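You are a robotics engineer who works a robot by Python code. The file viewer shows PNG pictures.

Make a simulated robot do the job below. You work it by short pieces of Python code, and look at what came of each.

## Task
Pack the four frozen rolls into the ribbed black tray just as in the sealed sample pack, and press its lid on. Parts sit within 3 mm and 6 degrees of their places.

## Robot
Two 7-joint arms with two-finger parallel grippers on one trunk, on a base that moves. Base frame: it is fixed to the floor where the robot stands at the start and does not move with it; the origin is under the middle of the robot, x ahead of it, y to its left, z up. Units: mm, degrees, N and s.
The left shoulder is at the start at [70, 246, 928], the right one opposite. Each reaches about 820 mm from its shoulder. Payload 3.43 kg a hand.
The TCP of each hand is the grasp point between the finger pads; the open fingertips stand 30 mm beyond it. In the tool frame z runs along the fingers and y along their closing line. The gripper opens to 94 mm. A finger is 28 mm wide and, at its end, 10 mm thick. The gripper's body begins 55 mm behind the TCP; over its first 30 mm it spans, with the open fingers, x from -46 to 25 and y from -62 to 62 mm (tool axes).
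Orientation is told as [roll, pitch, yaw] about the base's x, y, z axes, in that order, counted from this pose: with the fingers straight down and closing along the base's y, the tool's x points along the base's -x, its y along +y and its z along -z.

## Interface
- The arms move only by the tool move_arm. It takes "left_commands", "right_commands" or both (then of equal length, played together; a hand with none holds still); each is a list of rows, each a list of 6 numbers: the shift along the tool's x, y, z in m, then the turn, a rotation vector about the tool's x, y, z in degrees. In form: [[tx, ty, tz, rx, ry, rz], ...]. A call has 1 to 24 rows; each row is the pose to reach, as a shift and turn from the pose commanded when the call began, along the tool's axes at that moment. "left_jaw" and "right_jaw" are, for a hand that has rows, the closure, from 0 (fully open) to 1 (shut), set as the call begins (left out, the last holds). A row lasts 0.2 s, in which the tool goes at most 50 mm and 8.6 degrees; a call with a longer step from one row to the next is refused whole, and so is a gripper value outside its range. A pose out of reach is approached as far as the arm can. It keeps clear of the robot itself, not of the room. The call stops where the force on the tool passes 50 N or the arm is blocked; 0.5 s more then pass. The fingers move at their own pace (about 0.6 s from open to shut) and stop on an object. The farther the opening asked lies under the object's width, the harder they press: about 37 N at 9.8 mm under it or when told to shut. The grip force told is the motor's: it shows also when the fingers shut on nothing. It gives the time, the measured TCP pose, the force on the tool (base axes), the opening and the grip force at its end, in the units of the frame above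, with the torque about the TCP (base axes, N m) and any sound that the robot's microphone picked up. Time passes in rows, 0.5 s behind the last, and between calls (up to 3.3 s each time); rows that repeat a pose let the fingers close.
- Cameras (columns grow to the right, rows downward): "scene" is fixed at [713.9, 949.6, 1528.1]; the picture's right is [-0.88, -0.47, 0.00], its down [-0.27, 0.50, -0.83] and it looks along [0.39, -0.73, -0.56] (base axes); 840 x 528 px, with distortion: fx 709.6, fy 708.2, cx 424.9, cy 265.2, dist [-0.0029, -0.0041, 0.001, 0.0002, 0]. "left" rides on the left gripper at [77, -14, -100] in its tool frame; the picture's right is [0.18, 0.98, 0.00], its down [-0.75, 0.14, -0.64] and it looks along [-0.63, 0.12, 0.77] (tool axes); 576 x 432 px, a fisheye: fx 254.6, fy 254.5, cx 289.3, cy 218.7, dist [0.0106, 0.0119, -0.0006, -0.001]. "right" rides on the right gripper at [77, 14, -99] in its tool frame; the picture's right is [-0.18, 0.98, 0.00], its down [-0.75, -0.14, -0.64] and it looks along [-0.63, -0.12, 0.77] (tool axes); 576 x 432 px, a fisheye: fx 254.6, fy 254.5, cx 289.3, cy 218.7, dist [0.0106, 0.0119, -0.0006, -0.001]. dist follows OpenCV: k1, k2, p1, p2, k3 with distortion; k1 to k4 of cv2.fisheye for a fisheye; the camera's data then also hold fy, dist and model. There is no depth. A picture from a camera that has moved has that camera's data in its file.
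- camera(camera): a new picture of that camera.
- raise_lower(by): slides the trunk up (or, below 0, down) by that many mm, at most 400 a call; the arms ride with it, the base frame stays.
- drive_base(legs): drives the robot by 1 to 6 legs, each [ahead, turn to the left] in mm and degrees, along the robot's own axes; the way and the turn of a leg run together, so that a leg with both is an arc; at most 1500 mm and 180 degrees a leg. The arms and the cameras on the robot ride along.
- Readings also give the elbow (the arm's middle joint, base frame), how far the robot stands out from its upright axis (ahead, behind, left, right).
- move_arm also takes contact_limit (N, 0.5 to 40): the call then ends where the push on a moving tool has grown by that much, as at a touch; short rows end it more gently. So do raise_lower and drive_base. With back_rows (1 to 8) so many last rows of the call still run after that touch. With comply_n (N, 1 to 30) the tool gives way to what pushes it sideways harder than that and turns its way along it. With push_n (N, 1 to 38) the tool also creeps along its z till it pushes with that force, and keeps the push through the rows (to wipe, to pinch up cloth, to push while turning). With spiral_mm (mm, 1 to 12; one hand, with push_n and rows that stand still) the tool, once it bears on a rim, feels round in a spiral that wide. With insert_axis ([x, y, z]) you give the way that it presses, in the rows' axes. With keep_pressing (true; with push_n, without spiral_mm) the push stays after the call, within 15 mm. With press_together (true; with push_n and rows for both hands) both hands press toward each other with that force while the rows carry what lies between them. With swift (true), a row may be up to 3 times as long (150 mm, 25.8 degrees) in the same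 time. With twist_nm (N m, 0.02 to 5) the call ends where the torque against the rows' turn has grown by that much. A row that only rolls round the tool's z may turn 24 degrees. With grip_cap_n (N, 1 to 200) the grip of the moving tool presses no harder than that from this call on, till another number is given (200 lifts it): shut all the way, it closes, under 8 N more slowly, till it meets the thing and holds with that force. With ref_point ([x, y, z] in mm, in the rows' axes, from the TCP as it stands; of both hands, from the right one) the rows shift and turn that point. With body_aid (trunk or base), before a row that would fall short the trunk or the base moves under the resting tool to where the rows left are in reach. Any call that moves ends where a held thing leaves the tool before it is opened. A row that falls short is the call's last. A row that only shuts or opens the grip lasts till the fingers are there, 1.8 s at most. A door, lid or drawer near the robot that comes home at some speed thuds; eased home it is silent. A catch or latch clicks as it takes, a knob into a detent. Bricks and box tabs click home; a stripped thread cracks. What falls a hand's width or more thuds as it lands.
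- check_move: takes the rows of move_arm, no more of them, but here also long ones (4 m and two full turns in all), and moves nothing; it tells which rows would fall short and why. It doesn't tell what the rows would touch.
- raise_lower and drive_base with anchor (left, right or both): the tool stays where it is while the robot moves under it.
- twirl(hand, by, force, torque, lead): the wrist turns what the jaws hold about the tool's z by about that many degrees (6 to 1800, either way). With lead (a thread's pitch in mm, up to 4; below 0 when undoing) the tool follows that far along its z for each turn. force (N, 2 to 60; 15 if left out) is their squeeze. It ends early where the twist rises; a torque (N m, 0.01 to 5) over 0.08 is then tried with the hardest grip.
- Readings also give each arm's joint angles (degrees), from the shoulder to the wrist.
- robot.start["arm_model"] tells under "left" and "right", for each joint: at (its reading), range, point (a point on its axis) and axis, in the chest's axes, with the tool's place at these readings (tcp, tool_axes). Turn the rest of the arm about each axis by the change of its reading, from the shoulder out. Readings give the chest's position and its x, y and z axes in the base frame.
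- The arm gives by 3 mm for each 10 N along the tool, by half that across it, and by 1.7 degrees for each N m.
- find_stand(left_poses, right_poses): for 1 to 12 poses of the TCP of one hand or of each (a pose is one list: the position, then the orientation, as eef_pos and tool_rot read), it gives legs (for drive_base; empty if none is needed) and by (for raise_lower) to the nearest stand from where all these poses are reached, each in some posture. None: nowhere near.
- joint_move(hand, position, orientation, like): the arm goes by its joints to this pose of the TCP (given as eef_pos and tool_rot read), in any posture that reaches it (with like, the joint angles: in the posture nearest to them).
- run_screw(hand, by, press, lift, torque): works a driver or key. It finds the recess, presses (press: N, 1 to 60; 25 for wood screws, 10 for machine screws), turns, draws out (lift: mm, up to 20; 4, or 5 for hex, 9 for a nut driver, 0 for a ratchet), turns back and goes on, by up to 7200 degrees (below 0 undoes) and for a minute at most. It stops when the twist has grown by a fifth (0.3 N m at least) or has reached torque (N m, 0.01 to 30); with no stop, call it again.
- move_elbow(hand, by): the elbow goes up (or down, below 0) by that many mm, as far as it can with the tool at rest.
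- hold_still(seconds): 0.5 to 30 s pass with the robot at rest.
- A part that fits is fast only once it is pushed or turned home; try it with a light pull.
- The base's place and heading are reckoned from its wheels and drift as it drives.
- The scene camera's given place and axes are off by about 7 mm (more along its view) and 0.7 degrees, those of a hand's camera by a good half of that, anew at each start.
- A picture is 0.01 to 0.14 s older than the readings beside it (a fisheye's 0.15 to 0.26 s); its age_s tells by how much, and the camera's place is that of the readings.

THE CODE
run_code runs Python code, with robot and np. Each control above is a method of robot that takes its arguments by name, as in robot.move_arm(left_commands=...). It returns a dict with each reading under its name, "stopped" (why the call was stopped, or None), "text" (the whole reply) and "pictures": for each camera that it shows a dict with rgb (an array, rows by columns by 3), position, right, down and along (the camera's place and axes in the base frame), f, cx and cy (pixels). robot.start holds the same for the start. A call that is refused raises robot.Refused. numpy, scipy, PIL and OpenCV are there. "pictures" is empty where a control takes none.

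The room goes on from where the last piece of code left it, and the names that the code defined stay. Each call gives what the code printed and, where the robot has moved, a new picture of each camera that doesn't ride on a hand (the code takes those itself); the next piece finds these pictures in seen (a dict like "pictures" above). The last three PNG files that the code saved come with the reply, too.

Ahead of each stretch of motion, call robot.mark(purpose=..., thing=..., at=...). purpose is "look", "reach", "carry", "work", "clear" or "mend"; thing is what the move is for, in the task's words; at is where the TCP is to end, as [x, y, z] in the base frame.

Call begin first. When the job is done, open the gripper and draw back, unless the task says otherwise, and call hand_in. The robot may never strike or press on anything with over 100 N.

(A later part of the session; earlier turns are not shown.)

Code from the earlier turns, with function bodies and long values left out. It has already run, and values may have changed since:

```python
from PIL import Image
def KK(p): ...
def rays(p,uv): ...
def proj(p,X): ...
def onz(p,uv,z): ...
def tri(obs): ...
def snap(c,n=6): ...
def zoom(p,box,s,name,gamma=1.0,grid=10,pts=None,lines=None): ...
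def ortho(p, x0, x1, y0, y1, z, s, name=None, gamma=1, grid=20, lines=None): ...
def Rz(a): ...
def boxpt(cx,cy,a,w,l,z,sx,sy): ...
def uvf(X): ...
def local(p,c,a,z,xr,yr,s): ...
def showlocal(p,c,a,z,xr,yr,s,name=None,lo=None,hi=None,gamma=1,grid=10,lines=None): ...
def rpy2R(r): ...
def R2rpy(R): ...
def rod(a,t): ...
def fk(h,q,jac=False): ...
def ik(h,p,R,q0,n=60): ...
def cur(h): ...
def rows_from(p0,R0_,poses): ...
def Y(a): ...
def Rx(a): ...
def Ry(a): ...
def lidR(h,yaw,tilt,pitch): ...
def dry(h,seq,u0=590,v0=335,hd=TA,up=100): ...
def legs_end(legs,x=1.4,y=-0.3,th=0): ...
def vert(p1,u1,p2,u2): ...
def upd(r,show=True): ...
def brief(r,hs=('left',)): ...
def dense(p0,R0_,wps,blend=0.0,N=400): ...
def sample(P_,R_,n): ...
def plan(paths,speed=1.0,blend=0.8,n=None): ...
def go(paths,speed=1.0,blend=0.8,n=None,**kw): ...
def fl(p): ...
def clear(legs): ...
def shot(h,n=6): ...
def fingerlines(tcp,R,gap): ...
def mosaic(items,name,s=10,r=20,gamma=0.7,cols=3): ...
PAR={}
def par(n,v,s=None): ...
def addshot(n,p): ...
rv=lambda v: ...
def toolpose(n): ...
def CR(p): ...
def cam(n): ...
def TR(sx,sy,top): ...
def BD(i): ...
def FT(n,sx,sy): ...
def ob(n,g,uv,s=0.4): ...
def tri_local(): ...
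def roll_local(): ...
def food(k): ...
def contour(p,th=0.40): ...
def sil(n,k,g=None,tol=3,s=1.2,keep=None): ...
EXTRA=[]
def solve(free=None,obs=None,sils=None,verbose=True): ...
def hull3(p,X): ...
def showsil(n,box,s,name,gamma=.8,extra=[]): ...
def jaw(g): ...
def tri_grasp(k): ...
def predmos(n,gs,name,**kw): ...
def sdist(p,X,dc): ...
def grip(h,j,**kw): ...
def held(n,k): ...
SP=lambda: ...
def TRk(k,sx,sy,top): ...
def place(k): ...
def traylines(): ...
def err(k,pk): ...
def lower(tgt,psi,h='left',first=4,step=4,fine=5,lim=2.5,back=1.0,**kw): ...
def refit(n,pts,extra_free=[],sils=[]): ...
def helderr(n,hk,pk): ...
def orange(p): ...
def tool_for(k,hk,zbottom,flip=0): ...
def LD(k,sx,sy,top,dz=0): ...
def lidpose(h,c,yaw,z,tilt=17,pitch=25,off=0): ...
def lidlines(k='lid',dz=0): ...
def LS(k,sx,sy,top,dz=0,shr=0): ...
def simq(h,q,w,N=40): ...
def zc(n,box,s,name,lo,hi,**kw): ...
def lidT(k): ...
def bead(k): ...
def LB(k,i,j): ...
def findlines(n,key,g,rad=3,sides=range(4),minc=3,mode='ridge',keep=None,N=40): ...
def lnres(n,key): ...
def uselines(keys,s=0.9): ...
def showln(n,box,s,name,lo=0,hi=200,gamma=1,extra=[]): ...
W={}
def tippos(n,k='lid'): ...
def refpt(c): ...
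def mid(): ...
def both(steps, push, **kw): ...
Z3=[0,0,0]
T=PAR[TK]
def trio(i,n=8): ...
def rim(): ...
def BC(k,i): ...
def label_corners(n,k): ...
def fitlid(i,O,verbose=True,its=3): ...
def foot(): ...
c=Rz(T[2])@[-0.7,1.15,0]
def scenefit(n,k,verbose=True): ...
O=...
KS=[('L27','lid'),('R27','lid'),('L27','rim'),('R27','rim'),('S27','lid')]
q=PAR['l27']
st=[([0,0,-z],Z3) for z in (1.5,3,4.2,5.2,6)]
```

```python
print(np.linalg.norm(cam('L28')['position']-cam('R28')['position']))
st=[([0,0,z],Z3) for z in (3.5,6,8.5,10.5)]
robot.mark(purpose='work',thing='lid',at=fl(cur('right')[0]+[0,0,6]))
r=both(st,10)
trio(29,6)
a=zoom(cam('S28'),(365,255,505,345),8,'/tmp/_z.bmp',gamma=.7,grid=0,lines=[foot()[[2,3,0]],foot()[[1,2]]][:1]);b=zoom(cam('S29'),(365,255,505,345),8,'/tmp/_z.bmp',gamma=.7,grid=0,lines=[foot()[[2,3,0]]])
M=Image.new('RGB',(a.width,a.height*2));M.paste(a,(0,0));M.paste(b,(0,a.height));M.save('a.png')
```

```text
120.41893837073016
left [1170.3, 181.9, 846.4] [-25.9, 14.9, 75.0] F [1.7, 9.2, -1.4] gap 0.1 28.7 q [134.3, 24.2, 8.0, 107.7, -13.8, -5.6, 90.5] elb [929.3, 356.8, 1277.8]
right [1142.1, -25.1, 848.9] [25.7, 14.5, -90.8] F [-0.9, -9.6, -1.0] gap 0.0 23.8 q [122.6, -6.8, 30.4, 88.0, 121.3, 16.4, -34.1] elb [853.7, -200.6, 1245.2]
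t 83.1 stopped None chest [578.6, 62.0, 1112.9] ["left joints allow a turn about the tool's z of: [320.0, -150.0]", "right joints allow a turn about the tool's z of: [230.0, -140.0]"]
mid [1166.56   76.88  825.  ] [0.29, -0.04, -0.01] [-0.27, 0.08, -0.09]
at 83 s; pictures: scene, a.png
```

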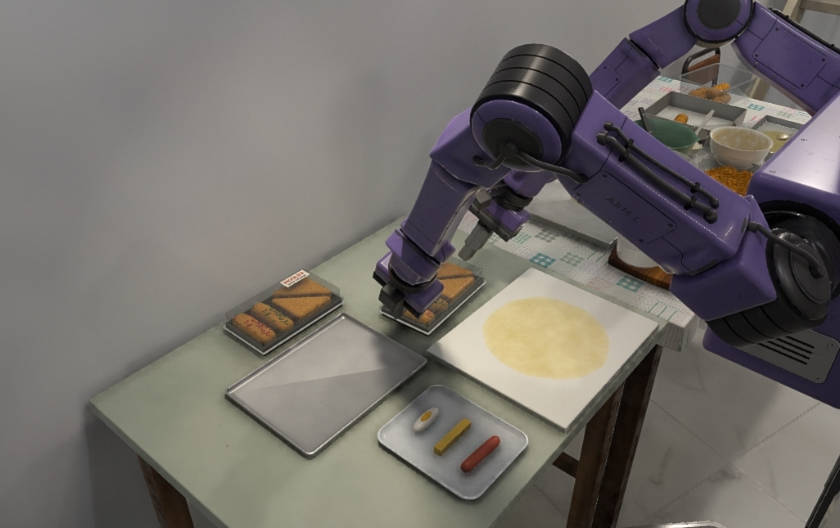

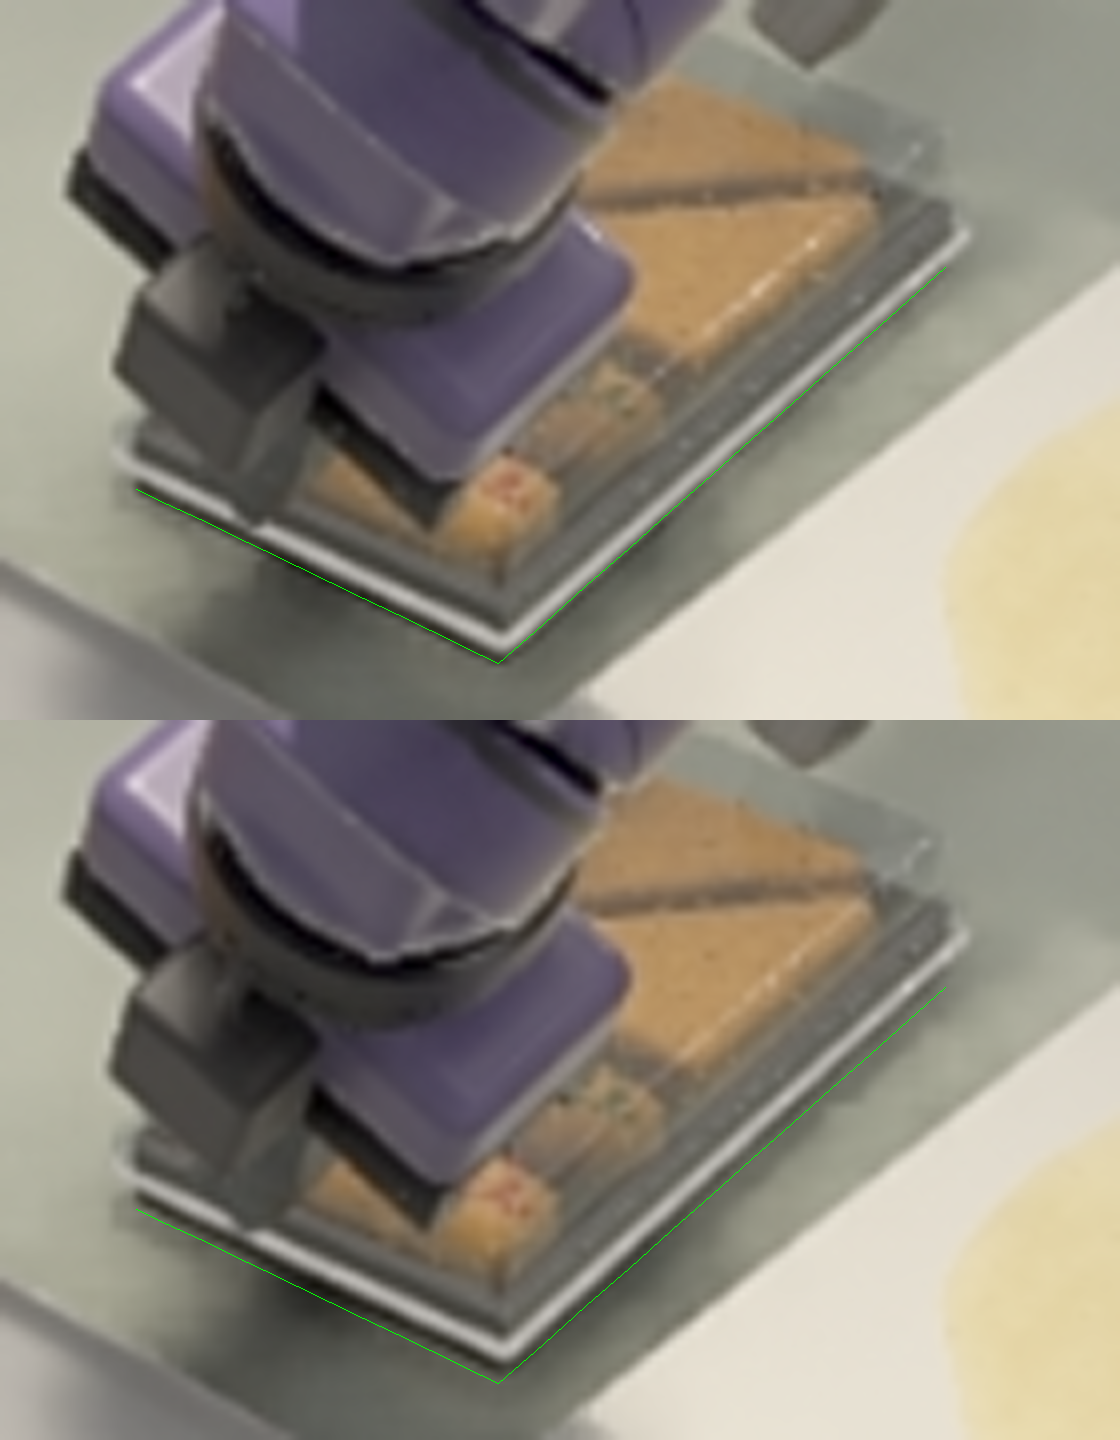

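```python
st=[([0,0,-z],Z3) for z in (2,3.7,4.8)]
robot.mark(purpose='carry',thing='ribbed black tray with its lid',at=fl(cur('right')[0]+st[-1][0]))
r=both(st,10)
assert r['left_wrist_force'][2]+r['right_wrist_force'][2]>-1
W={}
for h,s in (('left',1),('right',-1)):
    p,R=cur(h);W[h]=[(p+Rz(T[2])@[0,s*20,1],R),(p+Rz(T[2])@[-15,s*35,60],R),(p+Rz(T[2])@[-70,s*40,150],R)]
robot.mark(purpose='clear',thing='lid',at=fl(W['right'][-1][0]))
r=go(W,speed=0.45,blend=0.3)
trio(30,10)
zoom(cam('S30'),(210,205,500,365),4.5,'a.png',gamma=.7,grid=0)
zoom(cam('L30'),(130,0,450,220),4,'b.png',gamma=.8,grid=0)
zoom(cam('R30'),(130,0,450,220),4,'c.png',gamma=.8,grid=0)
```

```text
left [1172.7, 182.1, 844.1] [-26.1, 14.9, 75.0] F [1.9, 8.5, -0.4] gap 0.1 28.5 q [133.7, 24.3, 8.2, 107.4, -14.0, -5.0, 90.2] elb [930.8, 355.4, 1278.0]
right [1142.9, -24.7, 843.8] [25.8, 14.5, -90.8] F [-2.4, -9.0, -0.8] gap 0.0 23.8 q [122.0, -7.3, 30.0, 87.7, 121.1, 15.7, -33.5] elb [855.9, -198.8, 1243.1]
t 84.1 stopped None chest [578.4, 61.8, 1113.0] ["left joints allow a turn about the tool's z of: [320.0, -160.0]", "right joints allow a turn about the tool's z of: [230.0, -140.0]"]
mid [1168.23   77.17  821.33] [0.21, -0.04, 0.06] [-0.28, 0.03, -0.01]
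Traceback (most recent call last):
  File "code62", line 5, in <module>
    assert r['left_wrist_force'][2]+r['right_wrist_force'][2]>-1
           ^^^^^^^^^^^^^^^^^^^^^^^^^^^^^^^^^^^^^^^^^^^^^^^^^^^^^
AssertionError
at 84 s; pictures: scene
```

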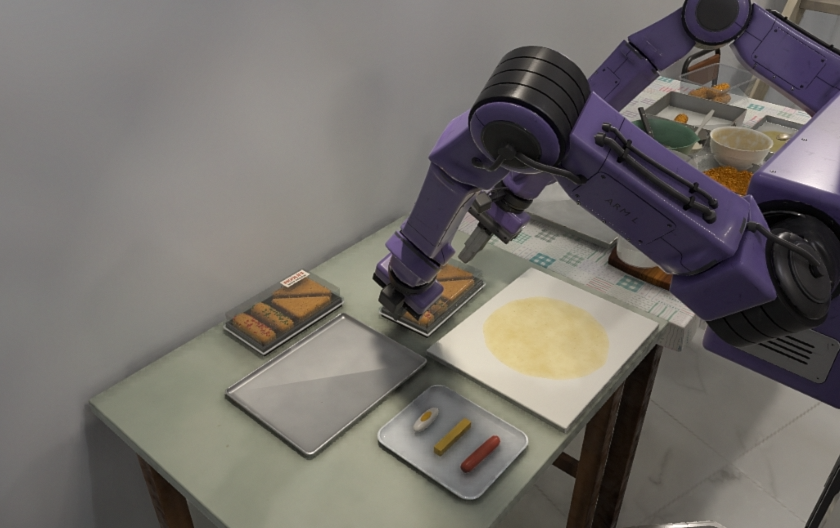

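```python
c={}
for h,s in (('left',1),('right',-1)):
    p,R=cur(h);c[h+'_commands']=rows_from(p,R,[(p+Rz(T[2])@[0,s*y,z],R) for y,z in ((0.5,-1),(5,-1),(20,6))])
robot.mark(purpose='clear',thing='lid',at=fl(cur('right')[0]+Rz(T[2])@[-65,-40,150]))
r=robot.move_arm(**c);brief(r,('left','right'))
W={}
for h,s in (('left',1),('right',-1)):
    p,R=cur(h);W[h]=[(p+Rz(T[2])@[-10,s*15,55],R),(p+Rz(T[2])@[-65,s*20,145],R)]
r=go(W,speed=0.6,blend=0.5,left_jaw=0,right_jaw=0)
trio(30,10)
zoom(cam('S30'),(210,205,500,365),4.5,'a.png',gamma=.7,grid=0)
zoom(cam('L30'),(130,0,450,220),4,'b.png',gamma=.8,grid=0)
zoom(cam('R30'),(130,0,450,220),4,'c.png',gamma=.8,grid=0)
```

```text
left [1173.3, 197.4, 848.3] [-26.1, 15.4, 74.8] F [0.5, 0.1, -1.0] gap 0.1 28.3 q [134.9, 27.9, 7.5, 107.3, -14.5, -7.3, 88.6] elb [922.8, 374.5, 1272.5]
right [1139.9, -41.2, 851.1] [26.2, 15.1, -90.4] F [-0.3, 0.3, -0.5] gap 0.0 23.9 q [123.0, -3.8, 30.1, 90.3, 120.1, 14.9, -34.6] elb [855.3, -213.9, 1245.8]
t 85.2 stopped None chest [578.5, 61.9, 1113.0] ["left joints allow a turn about the tool's z of: [320.0, -150.0]", "right joints allow a turn about the tool's z of: [240.0, -140.0]"]
left [1112.4, 226.4, 993.6] [-26.2, 15.4, 74.8] F [-0.4, -0.1, 1.3] gap 93.9 0.0 q [169.8, 25.1, -4.4, 123.9, -1.4, -24.1, 89.0] elb [797.9, 395.6, 1363.5]
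right [1075.2, -53.2, 994.5] [26.0, 15.1, -90.5] F [0.3, 0.2, -1.0] gap 93.9 0.0 q [146.4, 10.6, 38.3, 109.7, 122.6, 29.0, -41.3] elb [763.3, -266.0, 1338.8]
t 87.4 stopped None chest [578.8, 62.5, 1110.6] ["left joints allow a turn about the tool's z of: [270.0, -130.0]", "right joints allow a turn about the tool's z of: [240.0, -140.0]"]
at 87 s; pictures: scene, a.png, b.png, c.png
```

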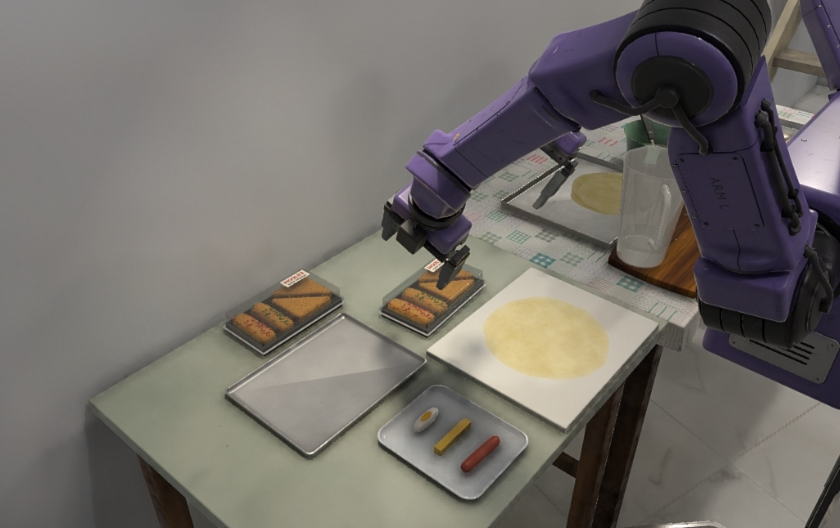

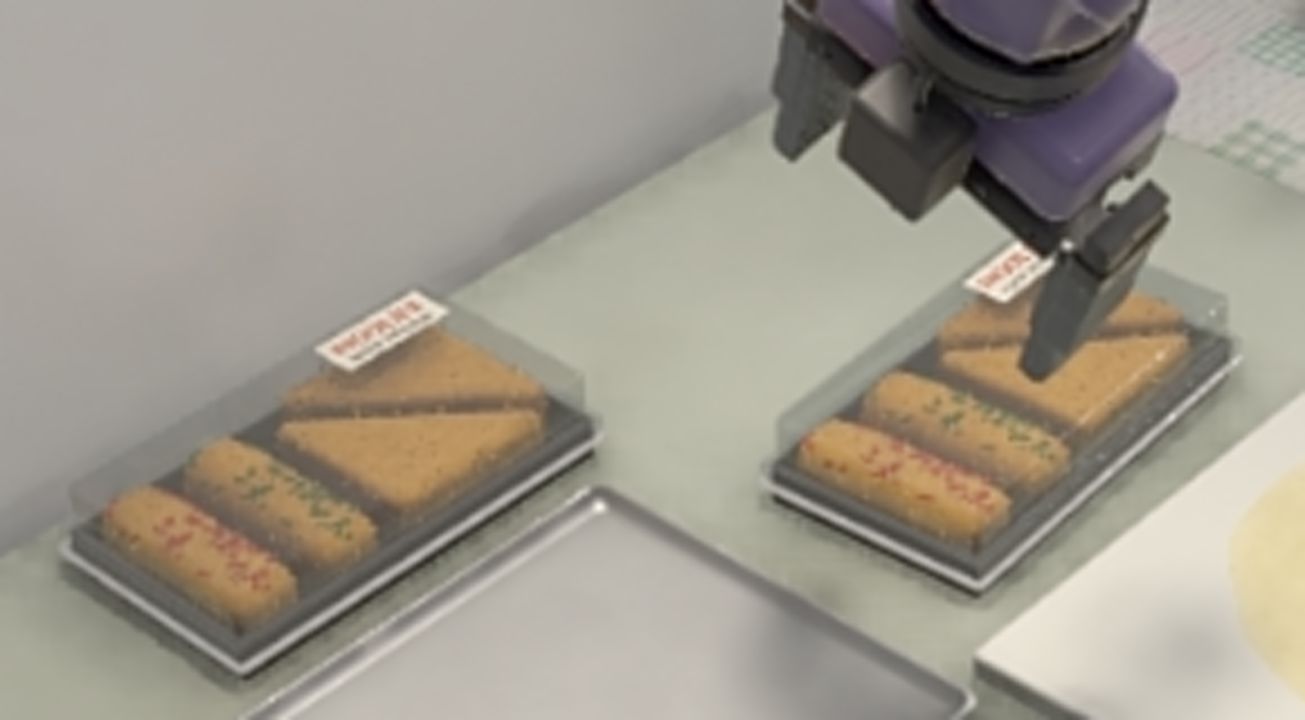

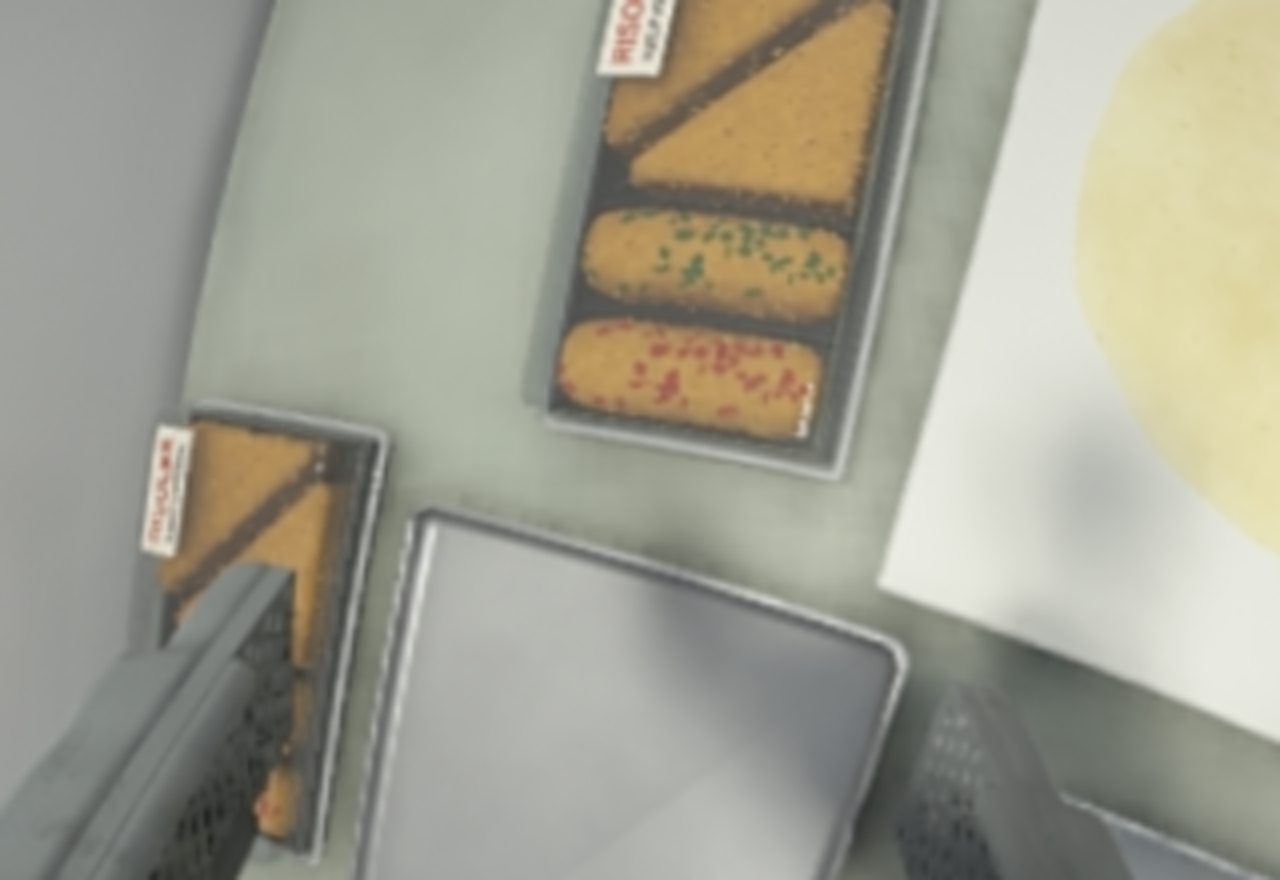

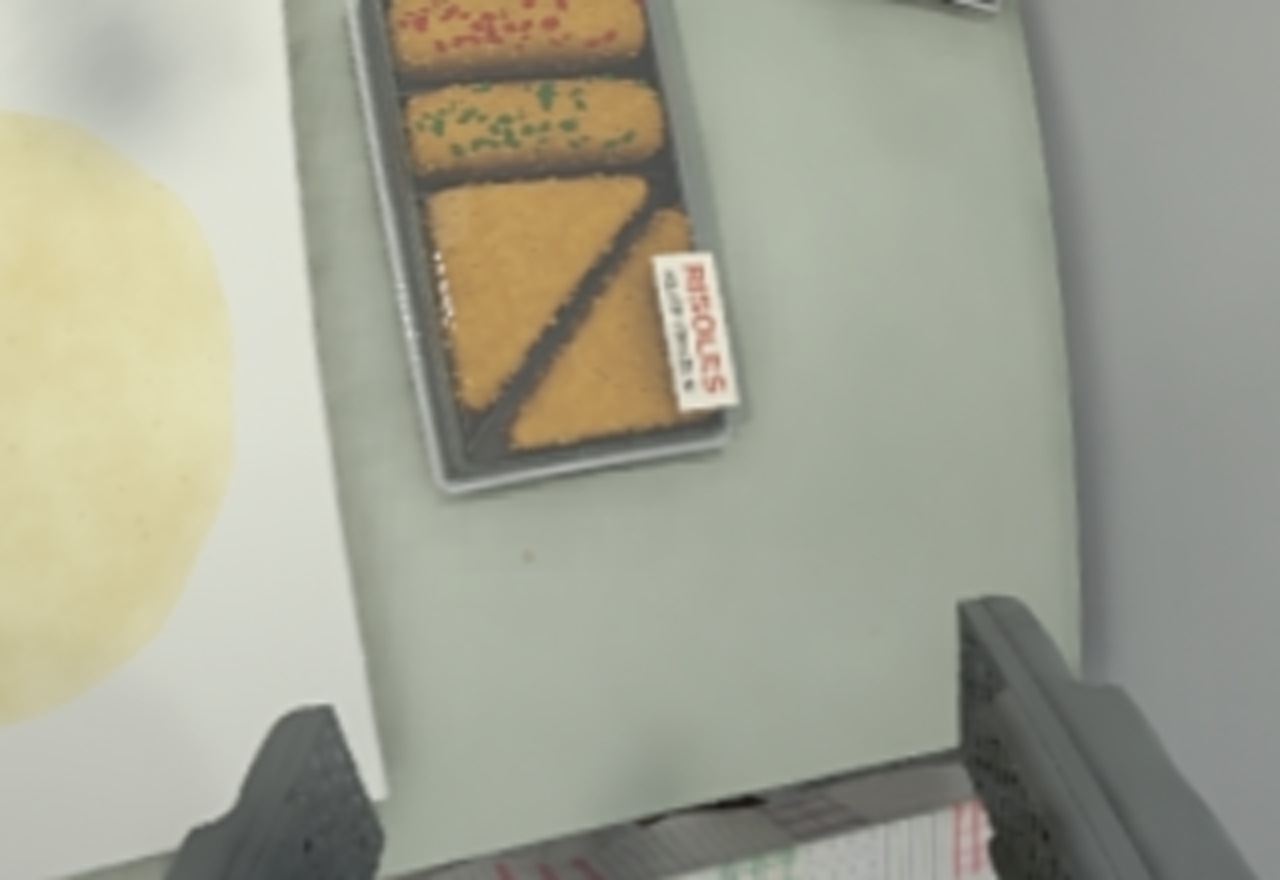

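Request:
hand_in()

```text
Handed in.
```

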